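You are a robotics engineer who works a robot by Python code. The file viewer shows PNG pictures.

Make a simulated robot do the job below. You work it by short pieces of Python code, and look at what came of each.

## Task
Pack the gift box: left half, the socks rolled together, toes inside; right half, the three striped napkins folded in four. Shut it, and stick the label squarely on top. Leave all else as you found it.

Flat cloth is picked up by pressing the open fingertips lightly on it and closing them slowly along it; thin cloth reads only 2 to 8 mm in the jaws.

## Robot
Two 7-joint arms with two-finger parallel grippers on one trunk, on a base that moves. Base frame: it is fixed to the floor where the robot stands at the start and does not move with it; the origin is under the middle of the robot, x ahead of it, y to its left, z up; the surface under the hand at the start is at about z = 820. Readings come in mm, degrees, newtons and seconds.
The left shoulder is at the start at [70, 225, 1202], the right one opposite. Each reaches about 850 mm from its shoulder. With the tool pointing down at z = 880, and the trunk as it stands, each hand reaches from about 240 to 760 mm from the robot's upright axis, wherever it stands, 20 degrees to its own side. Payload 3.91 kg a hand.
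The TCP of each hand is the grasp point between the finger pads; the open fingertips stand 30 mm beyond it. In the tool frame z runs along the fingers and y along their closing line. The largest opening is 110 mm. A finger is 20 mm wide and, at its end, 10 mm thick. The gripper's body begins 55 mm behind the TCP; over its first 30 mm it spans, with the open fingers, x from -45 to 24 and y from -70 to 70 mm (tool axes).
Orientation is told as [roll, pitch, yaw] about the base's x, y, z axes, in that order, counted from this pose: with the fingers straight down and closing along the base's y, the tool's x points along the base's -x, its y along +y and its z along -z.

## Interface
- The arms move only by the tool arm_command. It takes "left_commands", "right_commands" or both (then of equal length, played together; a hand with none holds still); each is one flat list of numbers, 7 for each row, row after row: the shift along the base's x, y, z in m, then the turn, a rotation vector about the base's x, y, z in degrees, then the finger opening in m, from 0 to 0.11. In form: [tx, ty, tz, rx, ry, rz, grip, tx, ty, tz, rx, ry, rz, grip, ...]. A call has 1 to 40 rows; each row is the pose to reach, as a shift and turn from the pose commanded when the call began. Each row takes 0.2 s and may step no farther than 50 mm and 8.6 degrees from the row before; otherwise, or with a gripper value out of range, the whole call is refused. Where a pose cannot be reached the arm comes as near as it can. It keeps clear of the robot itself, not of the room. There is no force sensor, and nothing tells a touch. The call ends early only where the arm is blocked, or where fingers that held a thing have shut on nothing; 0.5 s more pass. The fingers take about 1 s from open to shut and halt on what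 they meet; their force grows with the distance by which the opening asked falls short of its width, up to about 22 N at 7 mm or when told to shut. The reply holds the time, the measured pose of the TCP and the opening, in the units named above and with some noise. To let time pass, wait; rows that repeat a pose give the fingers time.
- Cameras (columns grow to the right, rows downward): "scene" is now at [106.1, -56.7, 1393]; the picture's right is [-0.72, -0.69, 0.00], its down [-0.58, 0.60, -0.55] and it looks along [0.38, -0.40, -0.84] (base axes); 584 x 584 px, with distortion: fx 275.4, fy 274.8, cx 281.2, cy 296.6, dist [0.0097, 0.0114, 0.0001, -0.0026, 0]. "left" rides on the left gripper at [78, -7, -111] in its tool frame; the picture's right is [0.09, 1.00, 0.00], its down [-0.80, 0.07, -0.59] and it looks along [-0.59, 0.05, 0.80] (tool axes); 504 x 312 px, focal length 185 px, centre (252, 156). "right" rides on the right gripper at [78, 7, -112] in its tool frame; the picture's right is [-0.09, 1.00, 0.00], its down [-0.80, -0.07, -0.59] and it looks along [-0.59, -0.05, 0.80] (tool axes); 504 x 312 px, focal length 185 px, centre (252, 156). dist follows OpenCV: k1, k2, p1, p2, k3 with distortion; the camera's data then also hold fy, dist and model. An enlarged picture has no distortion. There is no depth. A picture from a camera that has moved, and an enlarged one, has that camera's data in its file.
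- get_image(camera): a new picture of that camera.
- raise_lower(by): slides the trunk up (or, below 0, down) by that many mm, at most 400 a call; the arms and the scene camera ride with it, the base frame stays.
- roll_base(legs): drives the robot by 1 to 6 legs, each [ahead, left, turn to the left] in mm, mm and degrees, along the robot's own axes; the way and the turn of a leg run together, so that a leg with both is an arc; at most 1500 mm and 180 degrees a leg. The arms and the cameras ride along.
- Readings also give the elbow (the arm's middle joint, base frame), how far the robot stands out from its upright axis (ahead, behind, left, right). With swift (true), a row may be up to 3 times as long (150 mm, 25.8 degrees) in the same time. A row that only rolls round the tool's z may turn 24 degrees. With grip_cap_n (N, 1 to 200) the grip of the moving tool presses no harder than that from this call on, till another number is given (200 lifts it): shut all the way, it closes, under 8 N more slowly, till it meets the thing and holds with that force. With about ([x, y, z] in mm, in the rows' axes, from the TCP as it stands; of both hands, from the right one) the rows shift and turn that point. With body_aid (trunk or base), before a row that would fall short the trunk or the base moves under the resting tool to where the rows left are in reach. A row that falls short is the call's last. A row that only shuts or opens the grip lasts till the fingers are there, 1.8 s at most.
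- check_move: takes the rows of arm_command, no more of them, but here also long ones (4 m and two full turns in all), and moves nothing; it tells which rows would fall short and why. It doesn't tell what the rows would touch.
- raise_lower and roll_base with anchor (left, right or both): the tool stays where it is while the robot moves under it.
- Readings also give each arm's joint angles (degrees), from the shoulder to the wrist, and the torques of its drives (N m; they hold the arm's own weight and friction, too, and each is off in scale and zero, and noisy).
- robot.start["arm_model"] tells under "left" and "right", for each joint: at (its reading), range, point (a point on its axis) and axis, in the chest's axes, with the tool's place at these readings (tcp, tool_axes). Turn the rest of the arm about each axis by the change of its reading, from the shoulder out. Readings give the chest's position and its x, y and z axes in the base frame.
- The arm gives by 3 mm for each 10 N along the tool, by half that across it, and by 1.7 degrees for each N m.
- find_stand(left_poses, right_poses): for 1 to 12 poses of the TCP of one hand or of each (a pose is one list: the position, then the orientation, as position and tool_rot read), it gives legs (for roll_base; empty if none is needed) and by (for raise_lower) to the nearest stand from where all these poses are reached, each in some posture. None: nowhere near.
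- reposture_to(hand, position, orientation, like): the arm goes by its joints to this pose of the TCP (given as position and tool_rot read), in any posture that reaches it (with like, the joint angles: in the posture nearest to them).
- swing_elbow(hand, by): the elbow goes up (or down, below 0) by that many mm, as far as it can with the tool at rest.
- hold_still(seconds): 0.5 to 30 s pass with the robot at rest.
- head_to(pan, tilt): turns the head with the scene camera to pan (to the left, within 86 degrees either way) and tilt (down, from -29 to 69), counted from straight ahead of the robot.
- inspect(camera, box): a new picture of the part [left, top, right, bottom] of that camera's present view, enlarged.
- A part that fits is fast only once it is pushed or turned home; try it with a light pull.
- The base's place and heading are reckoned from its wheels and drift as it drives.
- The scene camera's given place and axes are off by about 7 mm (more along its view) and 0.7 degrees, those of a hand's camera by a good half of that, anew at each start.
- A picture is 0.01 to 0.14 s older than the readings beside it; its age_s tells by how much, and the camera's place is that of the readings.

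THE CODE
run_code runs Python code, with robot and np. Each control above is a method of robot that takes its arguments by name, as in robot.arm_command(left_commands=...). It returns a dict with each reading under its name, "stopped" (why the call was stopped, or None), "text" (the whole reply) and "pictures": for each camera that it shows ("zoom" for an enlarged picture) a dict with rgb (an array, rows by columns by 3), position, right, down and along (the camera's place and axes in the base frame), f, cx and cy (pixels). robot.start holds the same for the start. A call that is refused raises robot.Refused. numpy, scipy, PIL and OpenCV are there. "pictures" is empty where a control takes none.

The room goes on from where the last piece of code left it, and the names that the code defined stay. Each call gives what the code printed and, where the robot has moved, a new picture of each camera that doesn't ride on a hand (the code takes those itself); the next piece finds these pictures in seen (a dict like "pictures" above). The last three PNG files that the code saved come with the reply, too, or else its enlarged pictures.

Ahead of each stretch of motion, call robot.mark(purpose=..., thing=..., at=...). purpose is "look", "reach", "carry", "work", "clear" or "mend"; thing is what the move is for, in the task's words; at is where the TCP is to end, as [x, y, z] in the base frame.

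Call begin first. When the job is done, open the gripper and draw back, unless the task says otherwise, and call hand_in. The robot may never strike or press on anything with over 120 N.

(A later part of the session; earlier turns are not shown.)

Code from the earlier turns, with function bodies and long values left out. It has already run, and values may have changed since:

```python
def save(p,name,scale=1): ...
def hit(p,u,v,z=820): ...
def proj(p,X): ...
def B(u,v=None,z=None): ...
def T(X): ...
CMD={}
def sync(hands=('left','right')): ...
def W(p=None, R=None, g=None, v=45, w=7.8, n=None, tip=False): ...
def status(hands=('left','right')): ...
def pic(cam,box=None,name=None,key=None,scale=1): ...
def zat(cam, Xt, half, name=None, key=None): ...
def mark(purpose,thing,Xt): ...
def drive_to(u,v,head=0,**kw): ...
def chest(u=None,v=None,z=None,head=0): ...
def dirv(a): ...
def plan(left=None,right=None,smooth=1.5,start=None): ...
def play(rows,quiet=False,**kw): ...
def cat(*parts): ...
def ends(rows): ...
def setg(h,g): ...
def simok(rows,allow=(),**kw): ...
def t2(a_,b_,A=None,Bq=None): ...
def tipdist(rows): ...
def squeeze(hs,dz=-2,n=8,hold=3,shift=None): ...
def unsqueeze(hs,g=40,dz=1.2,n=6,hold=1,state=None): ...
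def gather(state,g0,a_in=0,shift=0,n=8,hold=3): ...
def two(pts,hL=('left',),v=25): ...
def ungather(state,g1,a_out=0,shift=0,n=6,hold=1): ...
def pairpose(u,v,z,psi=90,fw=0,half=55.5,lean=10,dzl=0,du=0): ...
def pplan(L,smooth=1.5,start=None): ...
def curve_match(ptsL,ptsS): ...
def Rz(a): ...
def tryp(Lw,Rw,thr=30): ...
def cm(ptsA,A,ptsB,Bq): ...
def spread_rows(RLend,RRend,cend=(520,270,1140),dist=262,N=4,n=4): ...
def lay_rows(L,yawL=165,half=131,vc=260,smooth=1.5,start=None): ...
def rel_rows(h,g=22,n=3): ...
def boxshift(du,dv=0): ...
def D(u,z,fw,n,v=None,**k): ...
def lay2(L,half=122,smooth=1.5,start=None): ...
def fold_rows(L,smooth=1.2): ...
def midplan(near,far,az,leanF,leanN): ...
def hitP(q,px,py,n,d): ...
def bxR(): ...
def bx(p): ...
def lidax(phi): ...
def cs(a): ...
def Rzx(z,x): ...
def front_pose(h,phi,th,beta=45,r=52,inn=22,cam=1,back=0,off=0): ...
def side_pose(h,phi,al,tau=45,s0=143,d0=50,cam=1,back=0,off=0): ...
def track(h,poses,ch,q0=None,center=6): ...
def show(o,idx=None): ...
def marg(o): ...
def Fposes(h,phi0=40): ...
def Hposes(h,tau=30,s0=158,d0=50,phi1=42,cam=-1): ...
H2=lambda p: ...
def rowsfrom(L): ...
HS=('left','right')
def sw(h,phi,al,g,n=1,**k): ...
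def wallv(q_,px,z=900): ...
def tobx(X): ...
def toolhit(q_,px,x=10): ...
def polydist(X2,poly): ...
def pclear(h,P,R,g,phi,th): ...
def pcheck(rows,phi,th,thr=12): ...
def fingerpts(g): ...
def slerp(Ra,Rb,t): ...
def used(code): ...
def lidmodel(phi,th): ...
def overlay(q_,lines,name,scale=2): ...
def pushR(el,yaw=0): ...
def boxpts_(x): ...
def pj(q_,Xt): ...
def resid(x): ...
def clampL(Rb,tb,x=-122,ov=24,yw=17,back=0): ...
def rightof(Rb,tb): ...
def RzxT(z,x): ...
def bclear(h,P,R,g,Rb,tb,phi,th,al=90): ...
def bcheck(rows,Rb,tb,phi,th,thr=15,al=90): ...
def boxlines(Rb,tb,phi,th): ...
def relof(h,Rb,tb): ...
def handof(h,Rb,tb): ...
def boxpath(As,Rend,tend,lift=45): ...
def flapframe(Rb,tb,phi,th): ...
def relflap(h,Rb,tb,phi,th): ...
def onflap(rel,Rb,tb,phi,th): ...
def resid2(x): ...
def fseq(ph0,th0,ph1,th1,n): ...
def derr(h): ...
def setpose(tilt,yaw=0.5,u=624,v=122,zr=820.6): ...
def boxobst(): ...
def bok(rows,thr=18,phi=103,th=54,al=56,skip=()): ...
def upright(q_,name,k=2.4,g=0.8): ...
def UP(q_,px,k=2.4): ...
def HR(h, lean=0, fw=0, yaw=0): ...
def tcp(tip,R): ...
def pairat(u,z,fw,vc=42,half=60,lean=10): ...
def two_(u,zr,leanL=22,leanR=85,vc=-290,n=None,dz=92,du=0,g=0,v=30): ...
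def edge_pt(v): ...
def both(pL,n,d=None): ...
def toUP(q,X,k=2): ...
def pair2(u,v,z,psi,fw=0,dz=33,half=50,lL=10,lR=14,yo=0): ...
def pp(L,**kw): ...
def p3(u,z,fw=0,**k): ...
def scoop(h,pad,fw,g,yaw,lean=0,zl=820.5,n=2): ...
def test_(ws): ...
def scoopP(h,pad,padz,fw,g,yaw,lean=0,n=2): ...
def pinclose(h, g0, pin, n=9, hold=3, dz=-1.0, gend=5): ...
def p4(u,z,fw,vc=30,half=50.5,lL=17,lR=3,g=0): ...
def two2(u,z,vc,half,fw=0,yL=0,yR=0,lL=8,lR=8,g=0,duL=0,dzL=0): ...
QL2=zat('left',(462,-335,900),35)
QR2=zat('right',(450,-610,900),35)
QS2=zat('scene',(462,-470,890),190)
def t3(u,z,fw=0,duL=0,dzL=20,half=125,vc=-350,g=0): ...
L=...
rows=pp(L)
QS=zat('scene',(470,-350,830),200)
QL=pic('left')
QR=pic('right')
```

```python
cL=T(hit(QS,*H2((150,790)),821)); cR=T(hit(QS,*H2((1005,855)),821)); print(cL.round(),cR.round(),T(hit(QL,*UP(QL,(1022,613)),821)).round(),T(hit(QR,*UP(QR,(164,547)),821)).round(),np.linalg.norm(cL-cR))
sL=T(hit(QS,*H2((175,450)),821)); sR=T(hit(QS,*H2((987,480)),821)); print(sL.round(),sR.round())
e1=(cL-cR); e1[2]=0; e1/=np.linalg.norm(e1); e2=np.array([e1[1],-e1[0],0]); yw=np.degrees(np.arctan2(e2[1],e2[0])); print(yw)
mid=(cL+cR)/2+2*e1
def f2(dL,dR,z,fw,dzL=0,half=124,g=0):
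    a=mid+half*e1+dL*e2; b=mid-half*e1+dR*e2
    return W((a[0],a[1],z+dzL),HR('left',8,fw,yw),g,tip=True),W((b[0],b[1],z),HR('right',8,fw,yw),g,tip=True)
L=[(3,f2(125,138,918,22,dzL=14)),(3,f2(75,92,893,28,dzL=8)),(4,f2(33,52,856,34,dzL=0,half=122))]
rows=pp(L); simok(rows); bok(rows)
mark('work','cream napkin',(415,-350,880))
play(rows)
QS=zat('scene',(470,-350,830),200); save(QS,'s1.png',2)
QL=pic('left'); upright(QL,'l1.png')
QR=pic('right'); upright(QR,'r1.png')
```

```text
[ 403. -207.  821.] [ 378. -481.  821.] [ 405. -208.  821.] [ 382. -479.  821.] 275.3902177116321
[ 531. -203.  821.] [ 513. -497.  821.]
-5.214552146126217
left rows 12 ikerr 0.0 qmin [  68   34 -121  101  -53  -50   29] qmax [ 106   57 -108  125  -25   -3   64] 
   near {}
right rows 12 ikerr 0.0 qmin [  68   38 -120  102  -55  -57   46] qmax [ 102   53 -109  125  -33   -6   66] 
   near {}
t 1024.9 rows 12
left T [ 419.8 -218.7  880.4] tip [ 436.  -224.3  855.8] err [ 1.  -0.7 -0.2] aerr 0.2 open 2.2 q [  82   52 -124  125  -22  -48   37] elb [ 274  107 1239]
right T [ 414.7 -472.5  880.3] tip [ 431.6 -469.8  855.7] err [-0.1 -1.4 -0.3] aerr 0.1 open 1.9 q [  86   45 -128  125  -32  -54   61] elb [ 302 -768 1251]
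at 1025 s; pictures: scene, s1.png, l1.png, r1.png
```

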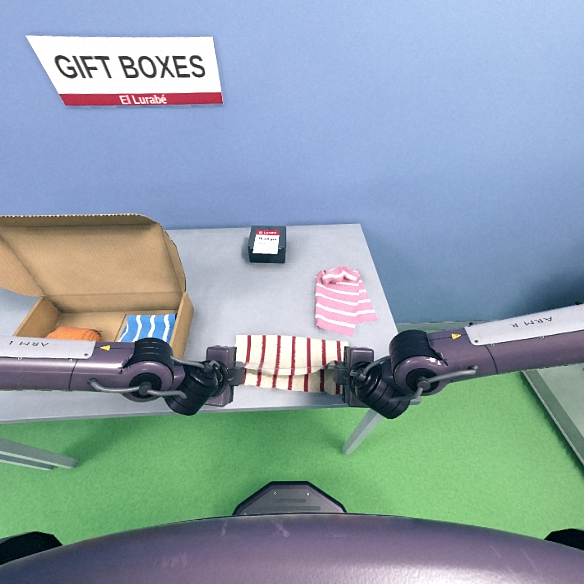

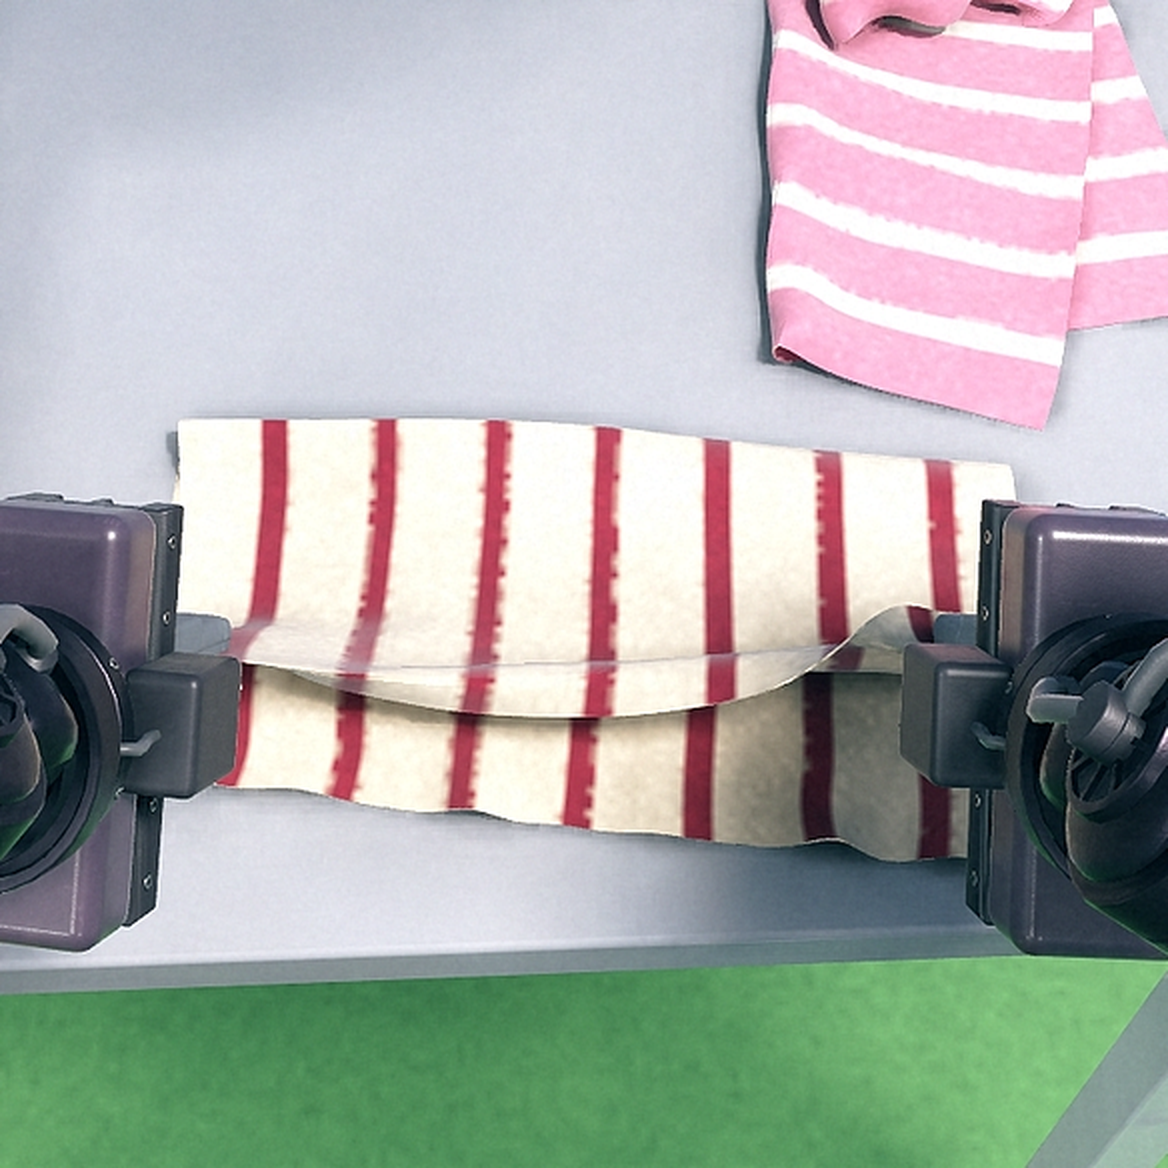

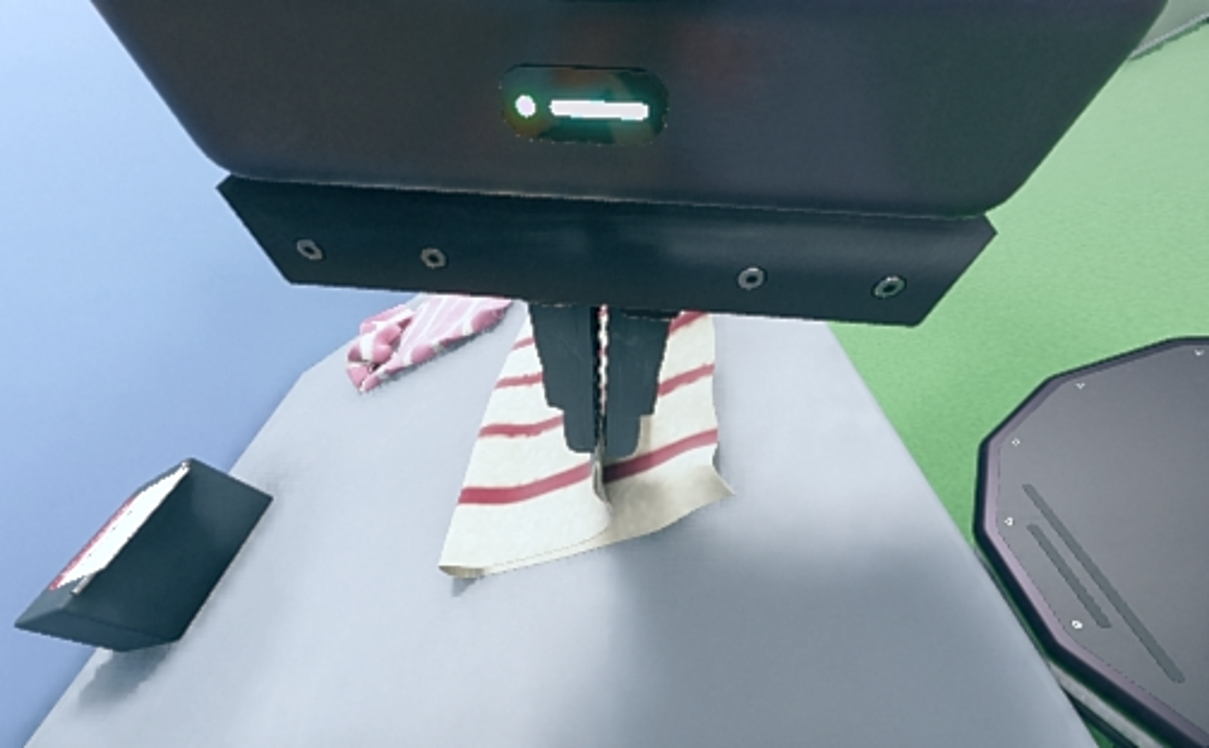

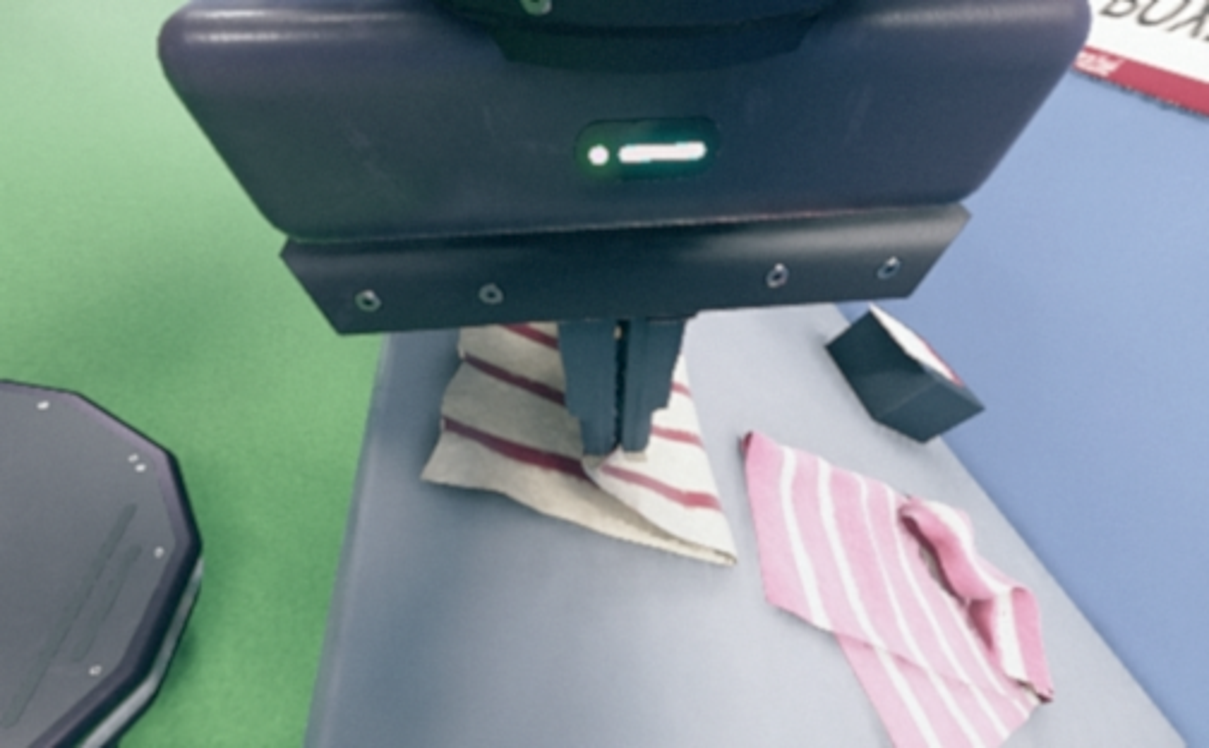

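```python
r1=pp([(3,f2(30,46,838,36,half=124))],smooth=0.6); e=ends(r1)
def relup(state,g=30,n=3):
    P,R,_=state; y=R[:,1]*np.sign(R[2,1])
    return [(P+y*(g-2)*0.3*np.clip((i-0.8)/n,0,1),R,2+(g-2)*min(1,i/n)) for i in range(1,n+2)]
r2={h:relup(e[h]) for h in HS}
r3=pp([(2,f2(22,36,858,34,half=126,g=30)),(3,f2(25,25,915,15,half=140,g=34))],start=ends(r2),smooth=0.8)
rows=cat(r1,r2,r3); simok(rows); bok(rows)
mark('clear','cream napkin',(410,-350,945))
play(rows)
QS=zat('scene',(470,-350,830),190); save(QS,'s1.png',2)
QL=pic('left'); upright(QL,'l1.png')
QR=pic('right'); upright(QR,'r1.png')
```

```text
left rows 14 ikerr 0.0 qmin [  56   54 -120  122  -72  -51   17] qmax [ 77  60 -84 127 -12 -24  56] 
   near {('finger', 'table'): (8, 6)}
right rows 14 ikerr 0.0 qmin [  56   47 -124  124  -75  -60   32] qmax [ 82  57 -82 128 -17 -29  72] 
   near {('finger', 'table'): (8, 6)}
t 1033.8 rows 14
left T [ 420.7 -202.4  943.3] tip [ 428.  -207.2  914.6] err [-0.6 -2.2 -0.4] aerr 0.2 open 33.2 q [  90   52 -107  124  -62  -20   61] elb [ 277  107 1270]
right T [ 395.  -488.8  943.3] tip [ 403.  -485.4  914.6] err [-0.1 -1.5 -0.4] aerr 0.1 open 33.8 q [  88   53 -106  130  -66  -25   76] elb [ 274 -796 1264]
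at 1034 s; pictures: scene, s1.png, l1.png, r1.png
```

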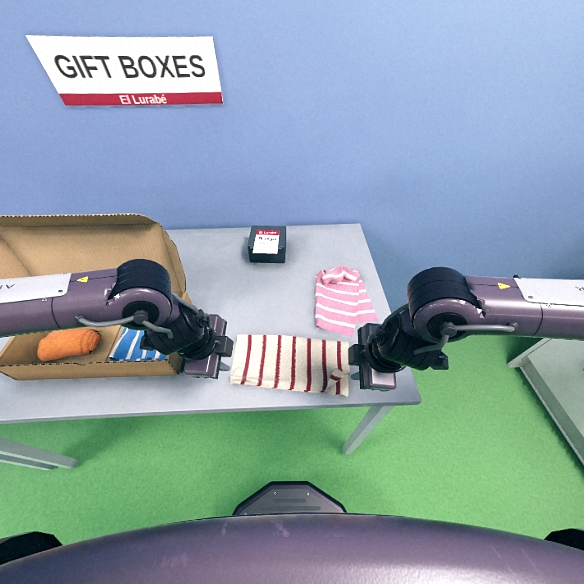

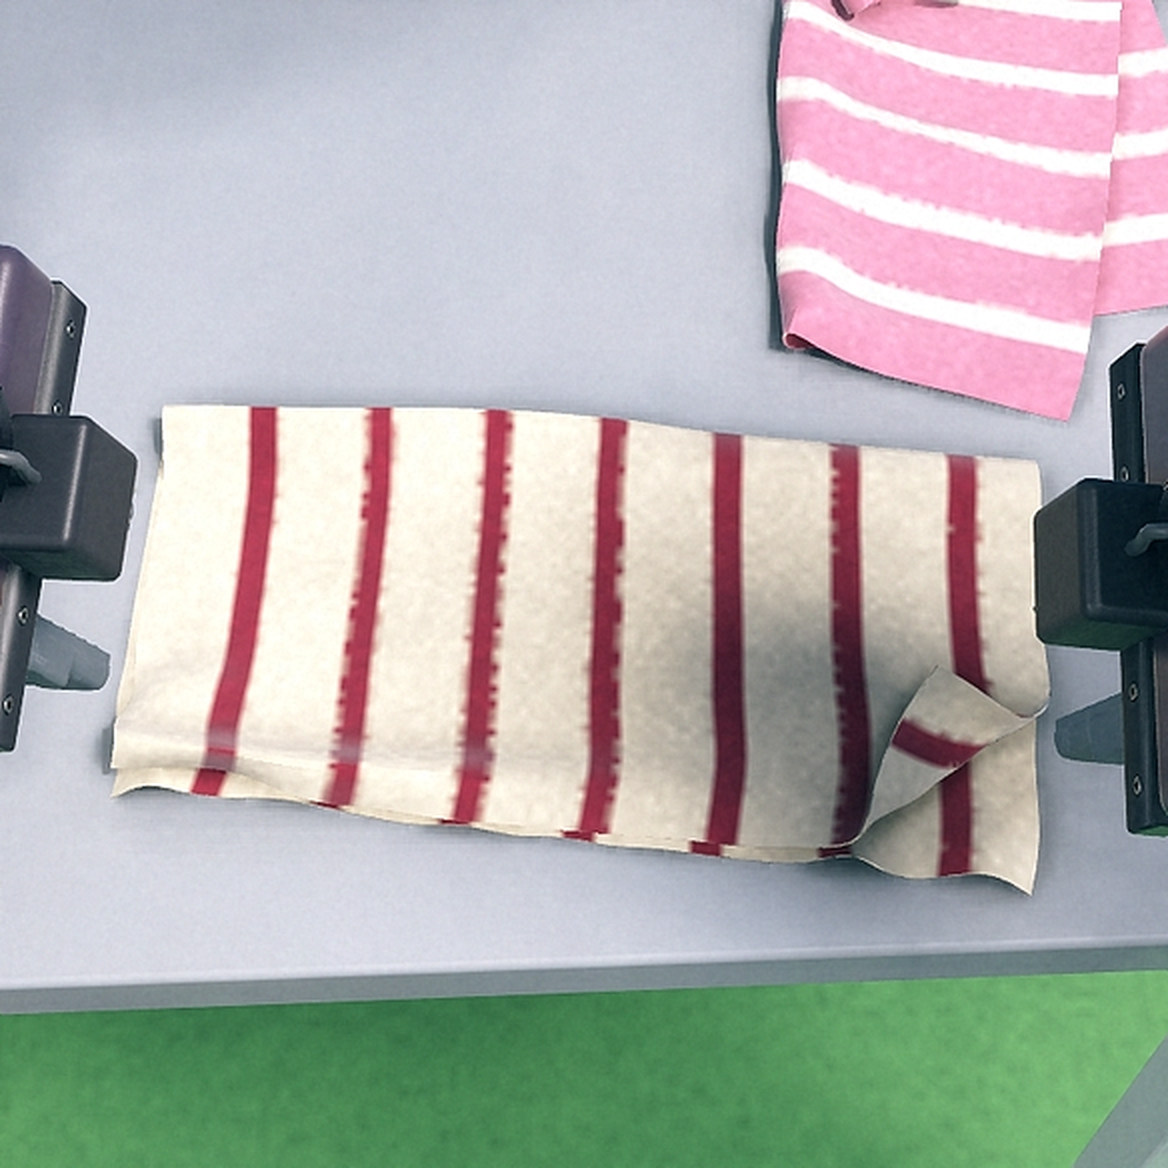

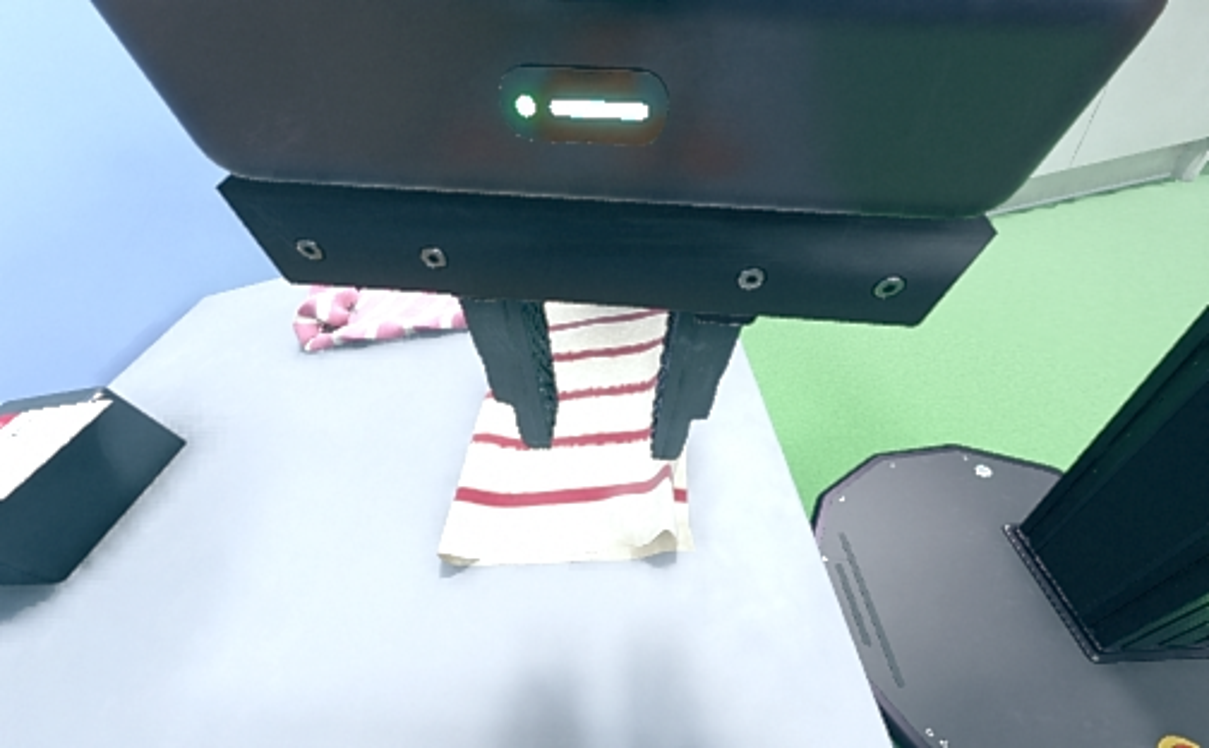

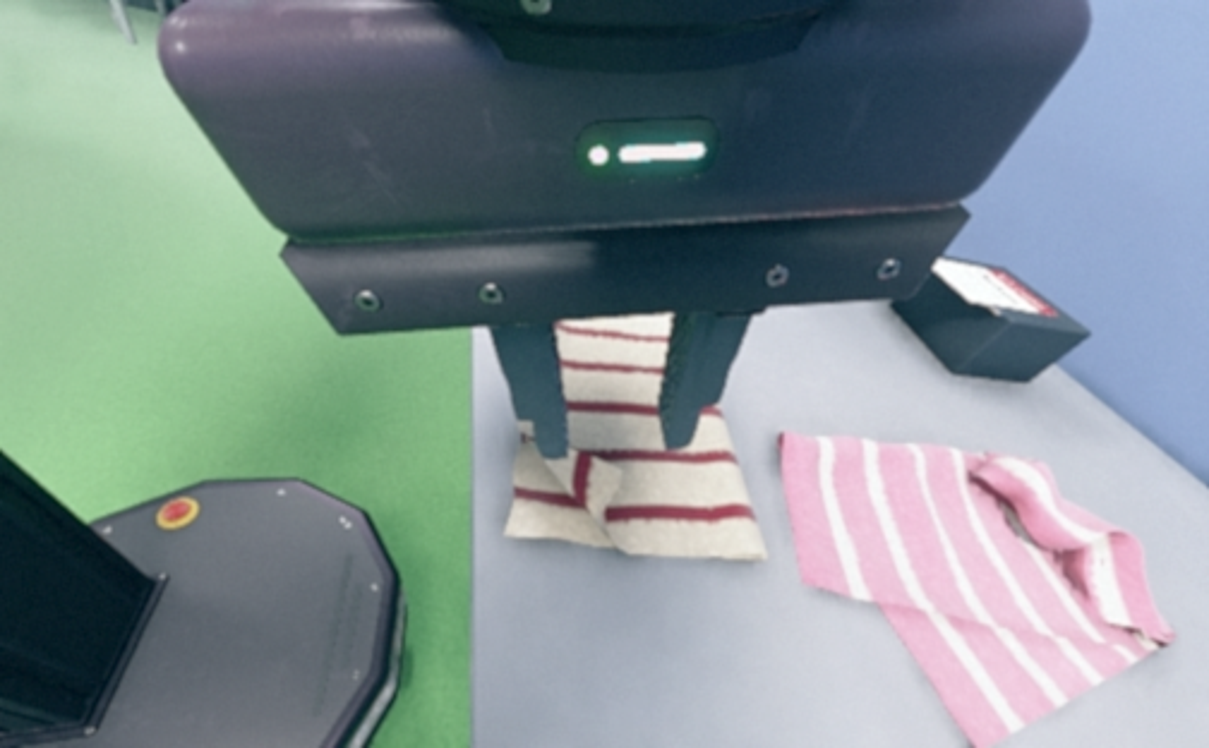

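```python
dc,er=t2(UP(QR,(622,468)),H2((936,667)),QR,QS); print(dc,er)
tc=T(hit(QS,*H2((1033,893)),821)); d=tc-dc; d[2]=0; d/=np.linalg.norm(d); print(tc.round(),d)
yb=np.degrees(np.arctan2(-d[1],-d[0])); print(yb)
Rb_=HR('right',4,0,yb)
s0=dc-d*(17+10+12); s1=tc-d*4
mark('mend','cream napkin',(s1[0],s1[1],856))
r1=plan(None,[W([s0[0],s0[1],868],Rb_,34,tip=True,n=5),W([s0[0],s0[1],826],Rb_,34,tip=True,n=3),W([s1[0],s1[1],826],Rb_,34,tip=True,n=8),W([s1[0]+3,s1[1]+5,865],Rb_,34,tip=True,n=3)],smooth=0.7)
simok(r1,allow=('table',)); play(r1)
QS=zat('scene',(470,-350,830),190); save(QS,'s1.png',2)
QR=pic('right'); upright(QR,'r1.png')
```

```text
[ 433.6 -457.2  844.8] [0.2, 0.2]
[ 372. -481.  821.] [-0.93 -0.36  0.  ]
21.294072641451606
right rows 20 ikerr 0.0 qmin [  79   28 -110   91  -69  -22   41] qmax [  88   51 -105  125  -64   -1   71] 
   near {('finger', 'table'): (7, 8)}
t 1038.4 rows 20
right T [ 379.3 -478.2  894.9] tip [ 378.5 -476.2  865. ] err [-0.4 -1.5 -0. ] aerr 0.2 open 33.8 q [  86   42 -110  116  -68  -10   50] elb [ 312 -757 1254]
at 1038 s; pictures: scene, s1.png, r1.png
```

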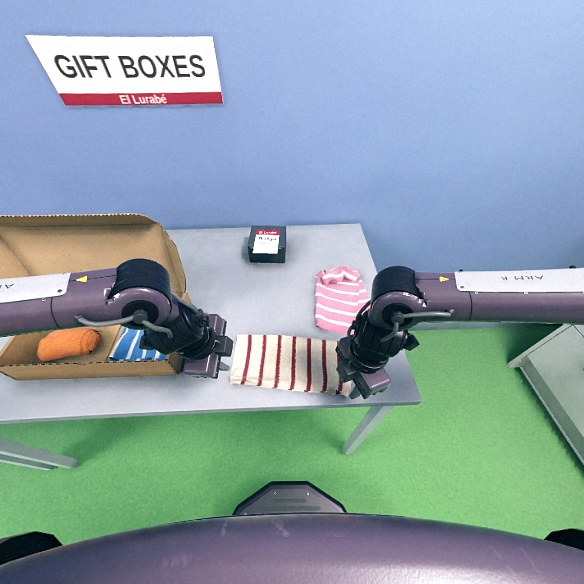

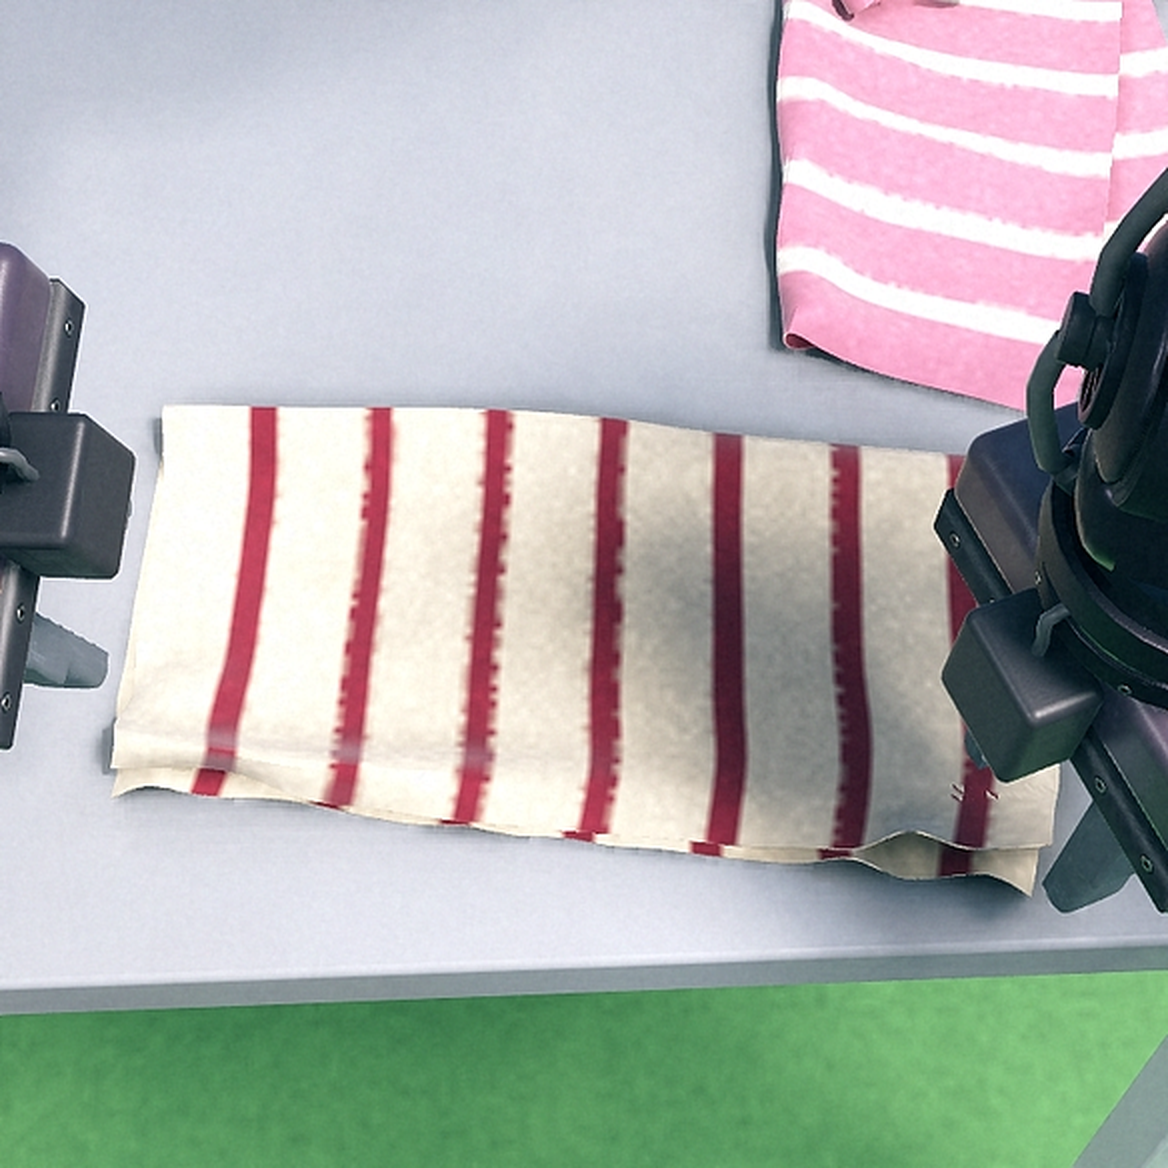

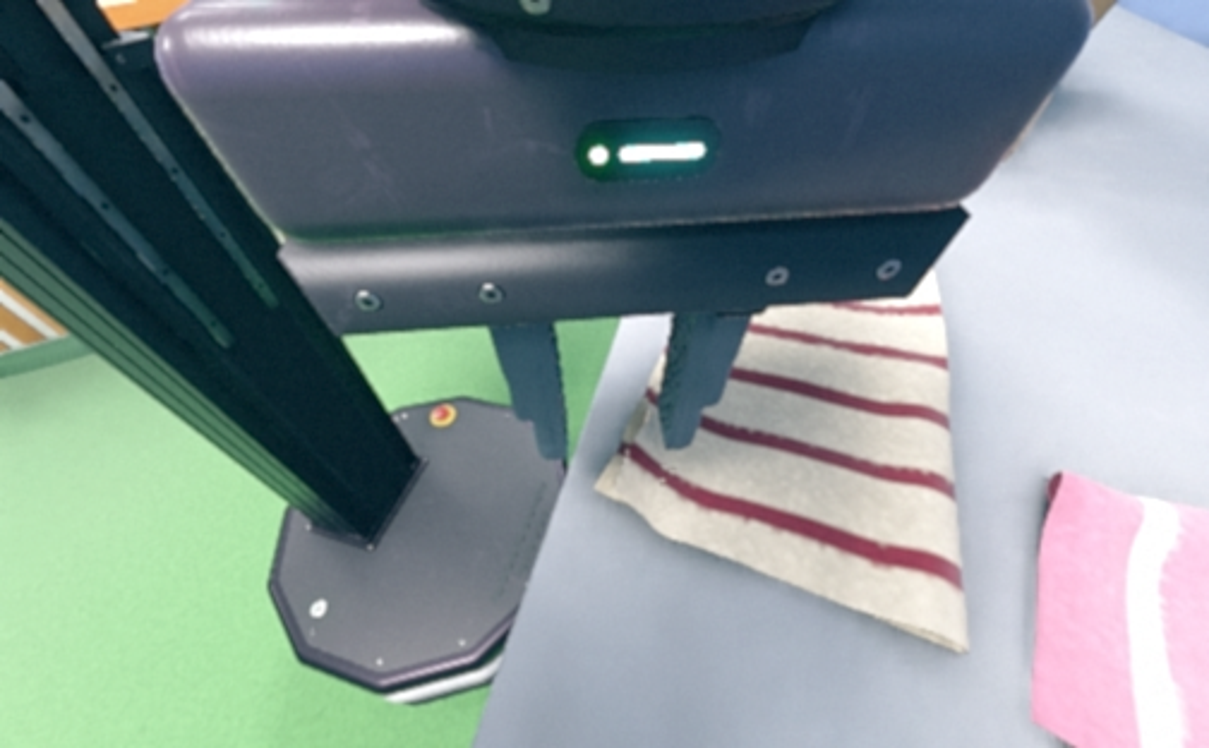

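```python
mN=T(hit(QS,*H2((586,840)),821)); mNt=T(hit(QS,*H2((595,833)),823)); mF=T(hit(QS,*H2((614,419)),828)); print(mN.round(1),mNt.round(1),mF.round(1))
eA=T(hit(QS,*H2((460,824)),821)); eB=T(hit(QS,*H2((708,855)),821)); print(eA.round(1),eB.round(1))
d=mF-mNt; yS=np.degrees(np.arctan2(d[1],d[0])); print(yS, np.degrees(np.arctan2(*(eA-eB)[[1,0]])))
for bu,bv in [(9,-347),(20,-280),(40,-270),(60,-260)]:
    out=[]
    for h,tip,ln in (('left',(520,-355,823),8),('right',(402,-344,823),10)):
        R1=HR(h,ln,0,-96); P0,R0_,_=CMD[h]
        sh=np.array([bu-9,bv+347,0])
        poses=[((T(P0)+sh)*(1-f)+tcp(np.array(tip,float),R1)*f,slerp(R0_,R1,f)) for f in np.linspace(0,1,10)]
        o=track(h,poses,chest(bu,bv,1255)); out.append((h,o[-1][0].round().astype(int).tolist(),int(marg(o)[0].min()),float(marg(o)[1])))
    print(bu,bv,out)
```

```text
[ 390.  -348.4  821. ] [ 391.3 -351.1  823. ] [ 533.5 -362.2  828. ]
[ 395.5 -310.1  821. ] [ 384.9 -385.   821. ]
-4.479090604897302 81.96256445429793
9 -347 [('left', [86, -6, -119, 53, -69, 21, -35], 15, 0.0), ('right', [62, 18, -88, 98, -82, -36, 170], 2, 16.7)]
20 -280 [('left', [84, -19, -123, 39, -70, 26, -34], 4, 0.0), ('right', [62, 30, -88, 109, -82, -36, 170], 2, 9.5)]
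40 -270 [('left', [85, -17, -120, 46, -70, 23, -30], 6, 0.0), ('right', [59, 34, -87, 114, -82, -38, 170], 2, 13.0)]
60 -260 [('left', [85, -17, -118, 51, -70, 20, -26], 6, 0.0), ('right', [56, 37, -86, 118, -82, -40, 170], 2, 15.6)]
at 1038 s; pictures: none, as the robot has not moved
```

```python
yn=82; dE=dirv(yn); dI=dirv(yn-90)    # along the edge, into the strip
RLm=HR('left',11,0,yn); RRm=HR('right',8,0,yn+2)
pN=mNt+13*dI; pF=mF-17*dI
print(pN,pF,np.linalg.norm(pN-pF))
rows=plan([W((395,-290,905),HR('left',10,5,40),36,tip=True,n=6),W((pN[0],pN[1],850),RLm,36,tip=True,n=6)],[W((490,-450,905),HR('right',8,0,55),38,tip=True,n=6),W((pF[0],pF[1],868),RRm,38,tip=True,n=6)])
print(tipdist(rows)); simok(rows); bok(rows)
```

```text
[ 404.21 -352.91  823.  ] [ 516.65 -359.87  828.  ] 112.75881359432583
[271, 252, 233, 216, 202, 192, 183, 167, 150, 135, 123, 116, 114, 114]
left rows 14 ikerr 0.0 qmin [  77   13 -108  101  -75  -26   64] qmax [  89   51 -103  123  -63  -19  169] 
   near {}
right rows 14 ikerr 0.0 qmin [  87    3 -118   65  -68   -8  -20] qmax [  95   41 -110  114  -67   20   48] 
   near {}
at 1038 s; pictures: scene
```

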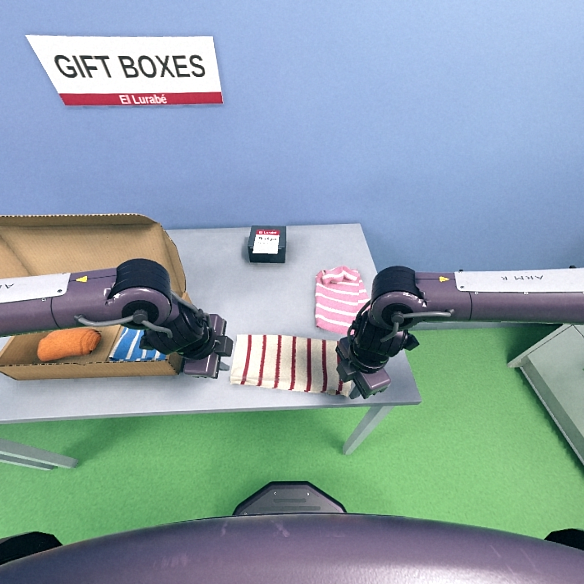

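```python
mark('reach','cream napkin',(455,-356,885))
play(rows)
QL=zat('left',(pN[0],pN[1],825),38); upright(QL,'l1.png',k=2.2)
QR=zat('right',(pF[0],pF[1],828),45); upright(QR,'r1.png',k=2.2)
```

```text
t 1042.2 rows 14
left T [ 398.1 -354.2  879.1] tip [ 403.6 -355.   849.6] err [-0.5 -2.1 -0.3] aerr 0.2 open 33.2 q [  77   13 -103  102  -75  -26  169] elb [ 367  -68 1207]
right T [ 520.4 -362.3  897.9] tip [ 516.1 -361.7  868.2] err [-0.4 -2.   0.2] aerr 0.3 open 37.8 q [  91    4 -117   66  -68   19  -20] elb [ 379 -572 1274]
at 1042 s; pictures: scene, l1.png, r1.png
```

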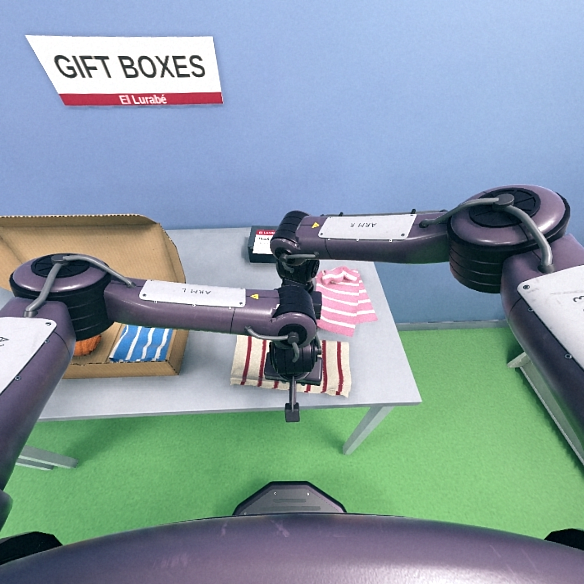

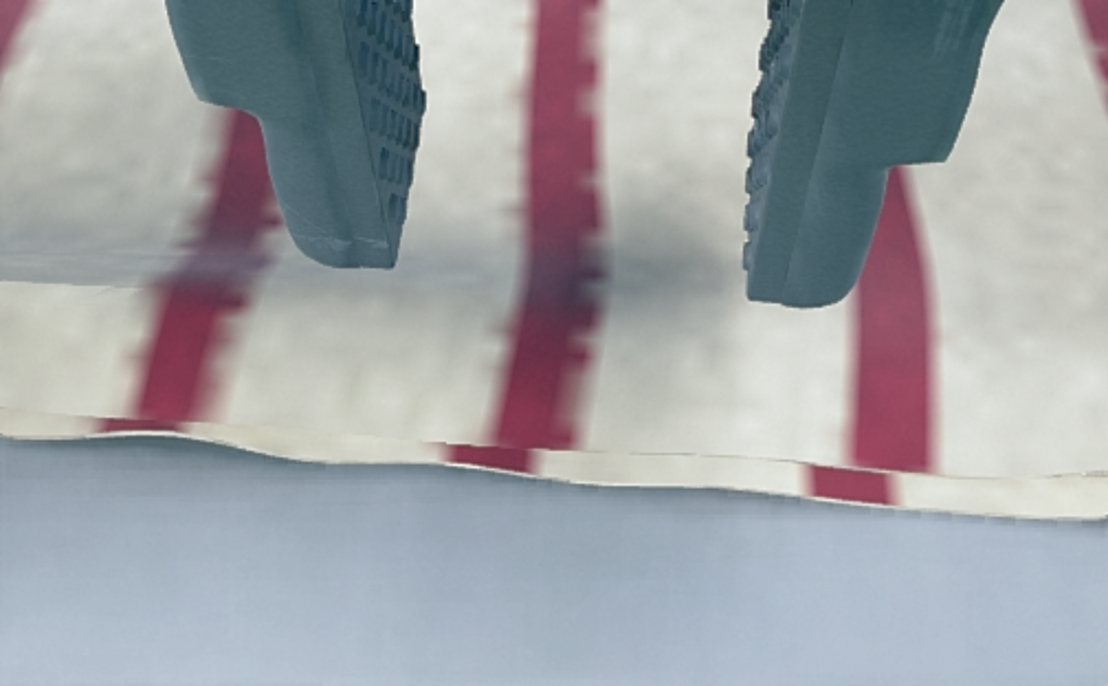

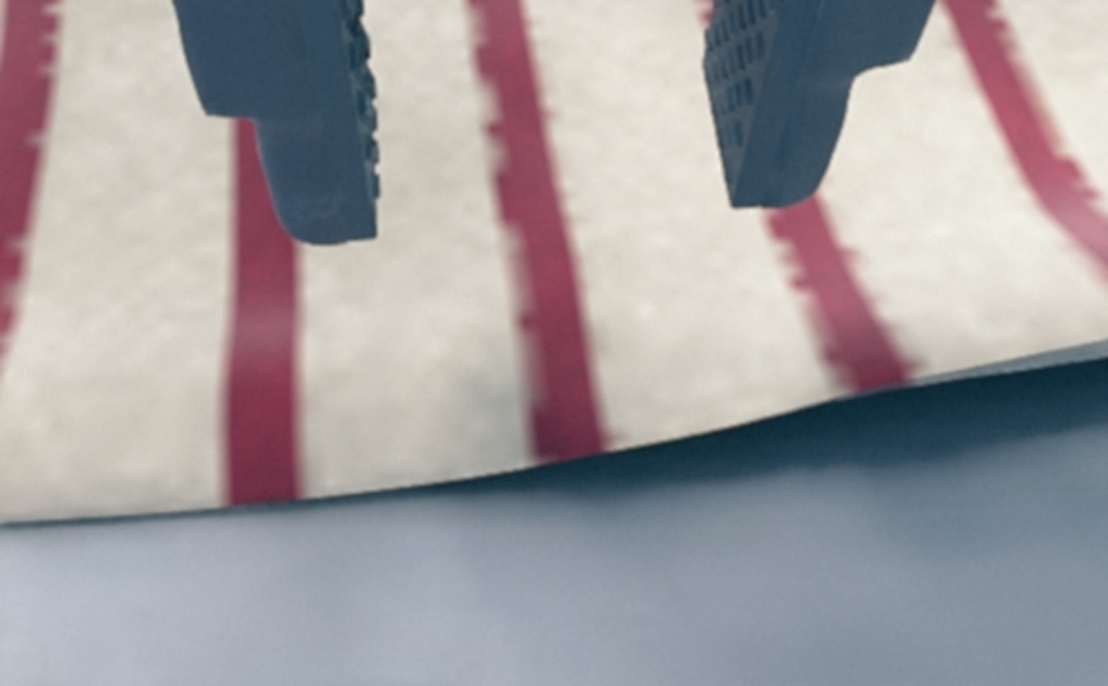

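```python
gg={h:CMD[h][2] for h in HS}; sync(); setg('left',34); setg('right',38)
lo=[T(hit(QL,*UP(QL,p,2.2),821.2)) for p in [(345,463),(490,473),(760,491)]]; tp=[T(hit(QL,*UP(QL,p,2.2),822.5)) for p in [(345,432),(540,448),(760,459)]]
print(np.round(lo,1),np.round(tp,1))
fF=T(hit(QR,*UP(QR,(568,460),2.2),827)); print(fF.round(1))
mid=(lo[1]+tp[1])/2; mid[2]=0
s_lo=np.mean([(p-mid)@dI for p in (lo[0],lo[2])]); s_tp=np.mean([(p-mid)@dI for p in (tp[0],tp[2])]); print(s_lo,s_tp)
pF=fF-16*dirv(-5); pF[2]=0
a=mid+(s_tp+4+9)*dI; b=a+9*dI
mark('work','cream napkin',(b[0]-5,b[1],853))
r1=plan([W(a+[0,0,830],RLm,34,tip=True,n=2),W(a+[0,0,823.0],RLm,34,tip=True,n=2),W(n=1),W(b+[0,0,823.0],RLm,34,tip=True,n=3),W(n=1),W(b+[0,0,831],RLm,34,tip=True,n=2)],
        [W(pF+[0,0,845],RRm,38,tip=True,n=5),W(pF+[0,0,835],RRm,38,tip=True,n=6)],smooth=0.4)
print(tipdist(r1)); simok(r1,allow=('table',)); play(r1)
QL=zat('left',(mid[0]+8,mid[1],825),38); upright(QL,'l1.png',k=2.2)
```

```text
[[ 392.5 -330.4  821.2]
 [ 390.7 -345.8  821.2]
 [ 387.4 -374.3  821.2]] [[ 395.4 -330.3  822.5]
 [ 392.7 -351.2  822.5]
 [ 390.4 -374.6  822.5]]
[ 532.6 -361.7  827. ]
-1.1658654578574361 1.7937576441377532
[114, 113, 113, 112, 112, 112, 112, 112, 112, 112, 111, 111, 110, 107, 105, 103, 102, 102, 102]
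left rows 19 ikerr 0.0 qmin [  68   13 -102   95  -76  -33  160] qmax [ 76  15 -97 100 -75 -27 168] 
   near {('finger', 'table'): (3, 11)}
right rows 19 ikerr 0.0 qmin [  85    2 -117   60  -69   15  -25] qmax [  90    4 -115   65  -68   19  -21] 
   near {('finger', 'table'): (16, 18)}
t 1046.4 rows 19
left T [ 409.9 -350.7  860.3] tip [ 415.6 -351.5  830.9] err [ 0.3  0.3 -0.1] aerr 0.2 open 33.2 q [  76   14 -105   99  -71  -27  165] elb [ 366  -67 1202]
right T [ 521.5 -360.4  864.6] tip [ 517.4 -360.   834.9] err [ 0.7  0.4 -0.1] aerr 0.3 open 37.8 q [  87    2 -119   62  -66   18  -21] elb [ 378 -559 1253]
at 1046 s; pictures: scene, l1.png
```

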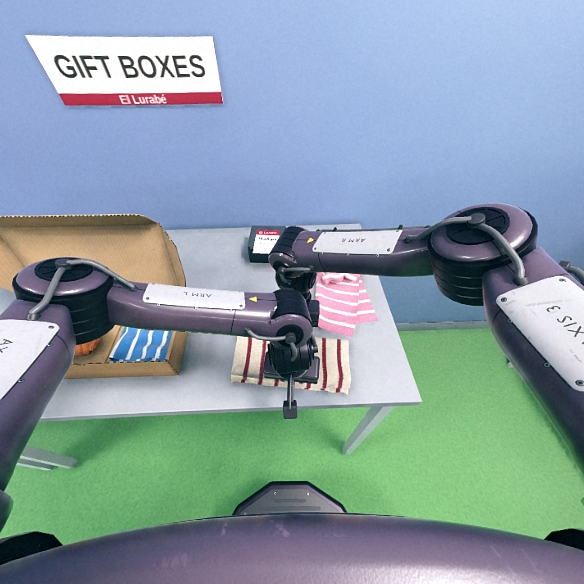

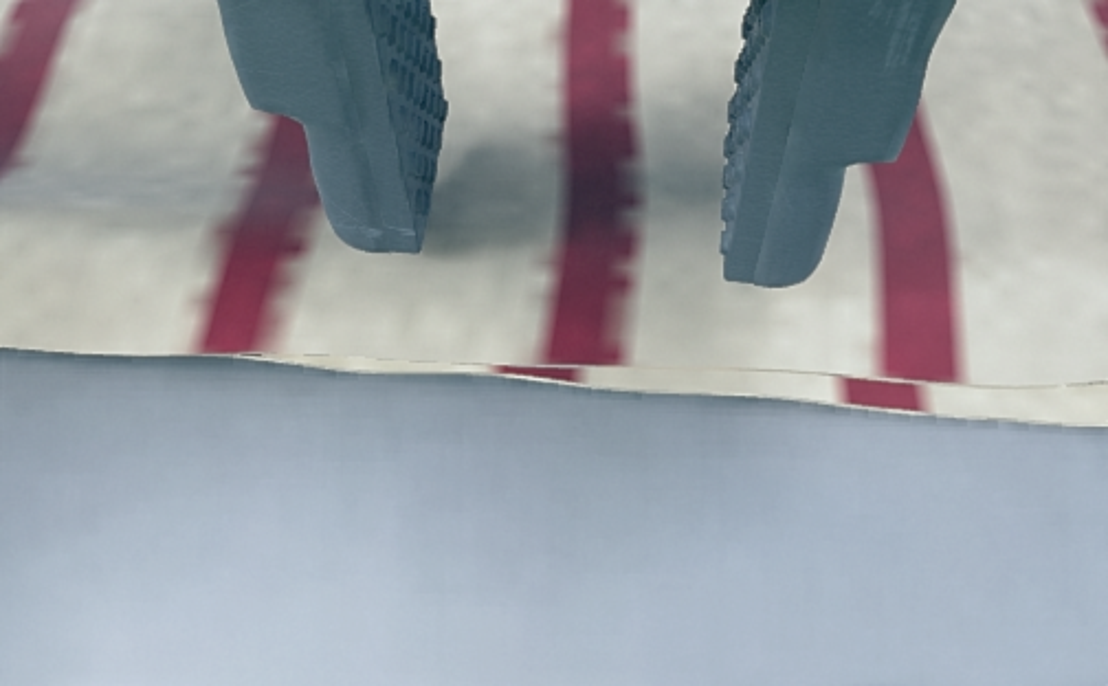

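```python
status()
q=pic('scene',name='a.png',scale=1.7)
ql=pic('left'); upright(ql,'b.png',2.4)
qz=zat('scene',(460,-355,822),110,'c.png')
print(mid,dI,dE,pF)
```

```text
left T [ 409.9 -350.7  860.3] tip [ 415.6 -351.5  830.9] err [ 0.3  0.3 -0.1] aerr 0.2 open 33.2 q [  76   14 -105   99  -71  -27  165] elb [ 366  -67 1202]
right T [ 521.5 -360.4  864.6] tip [ 517.4 -360.   834.9] err [ 0.7  0.4 -0.1] aerr 0.3 open 37.8 q [  87    2 -119   62  -66   18  -21] elb [ 378 -559 1253]
[ 391.66 -348.48    0.  ] [ 0.99 -0.14  0.  ] [0.14 0.99 0.  ] [ 516.67 -360.33    0.  ]
at 1046 s; pictures: a.png, b.png, c.png
```

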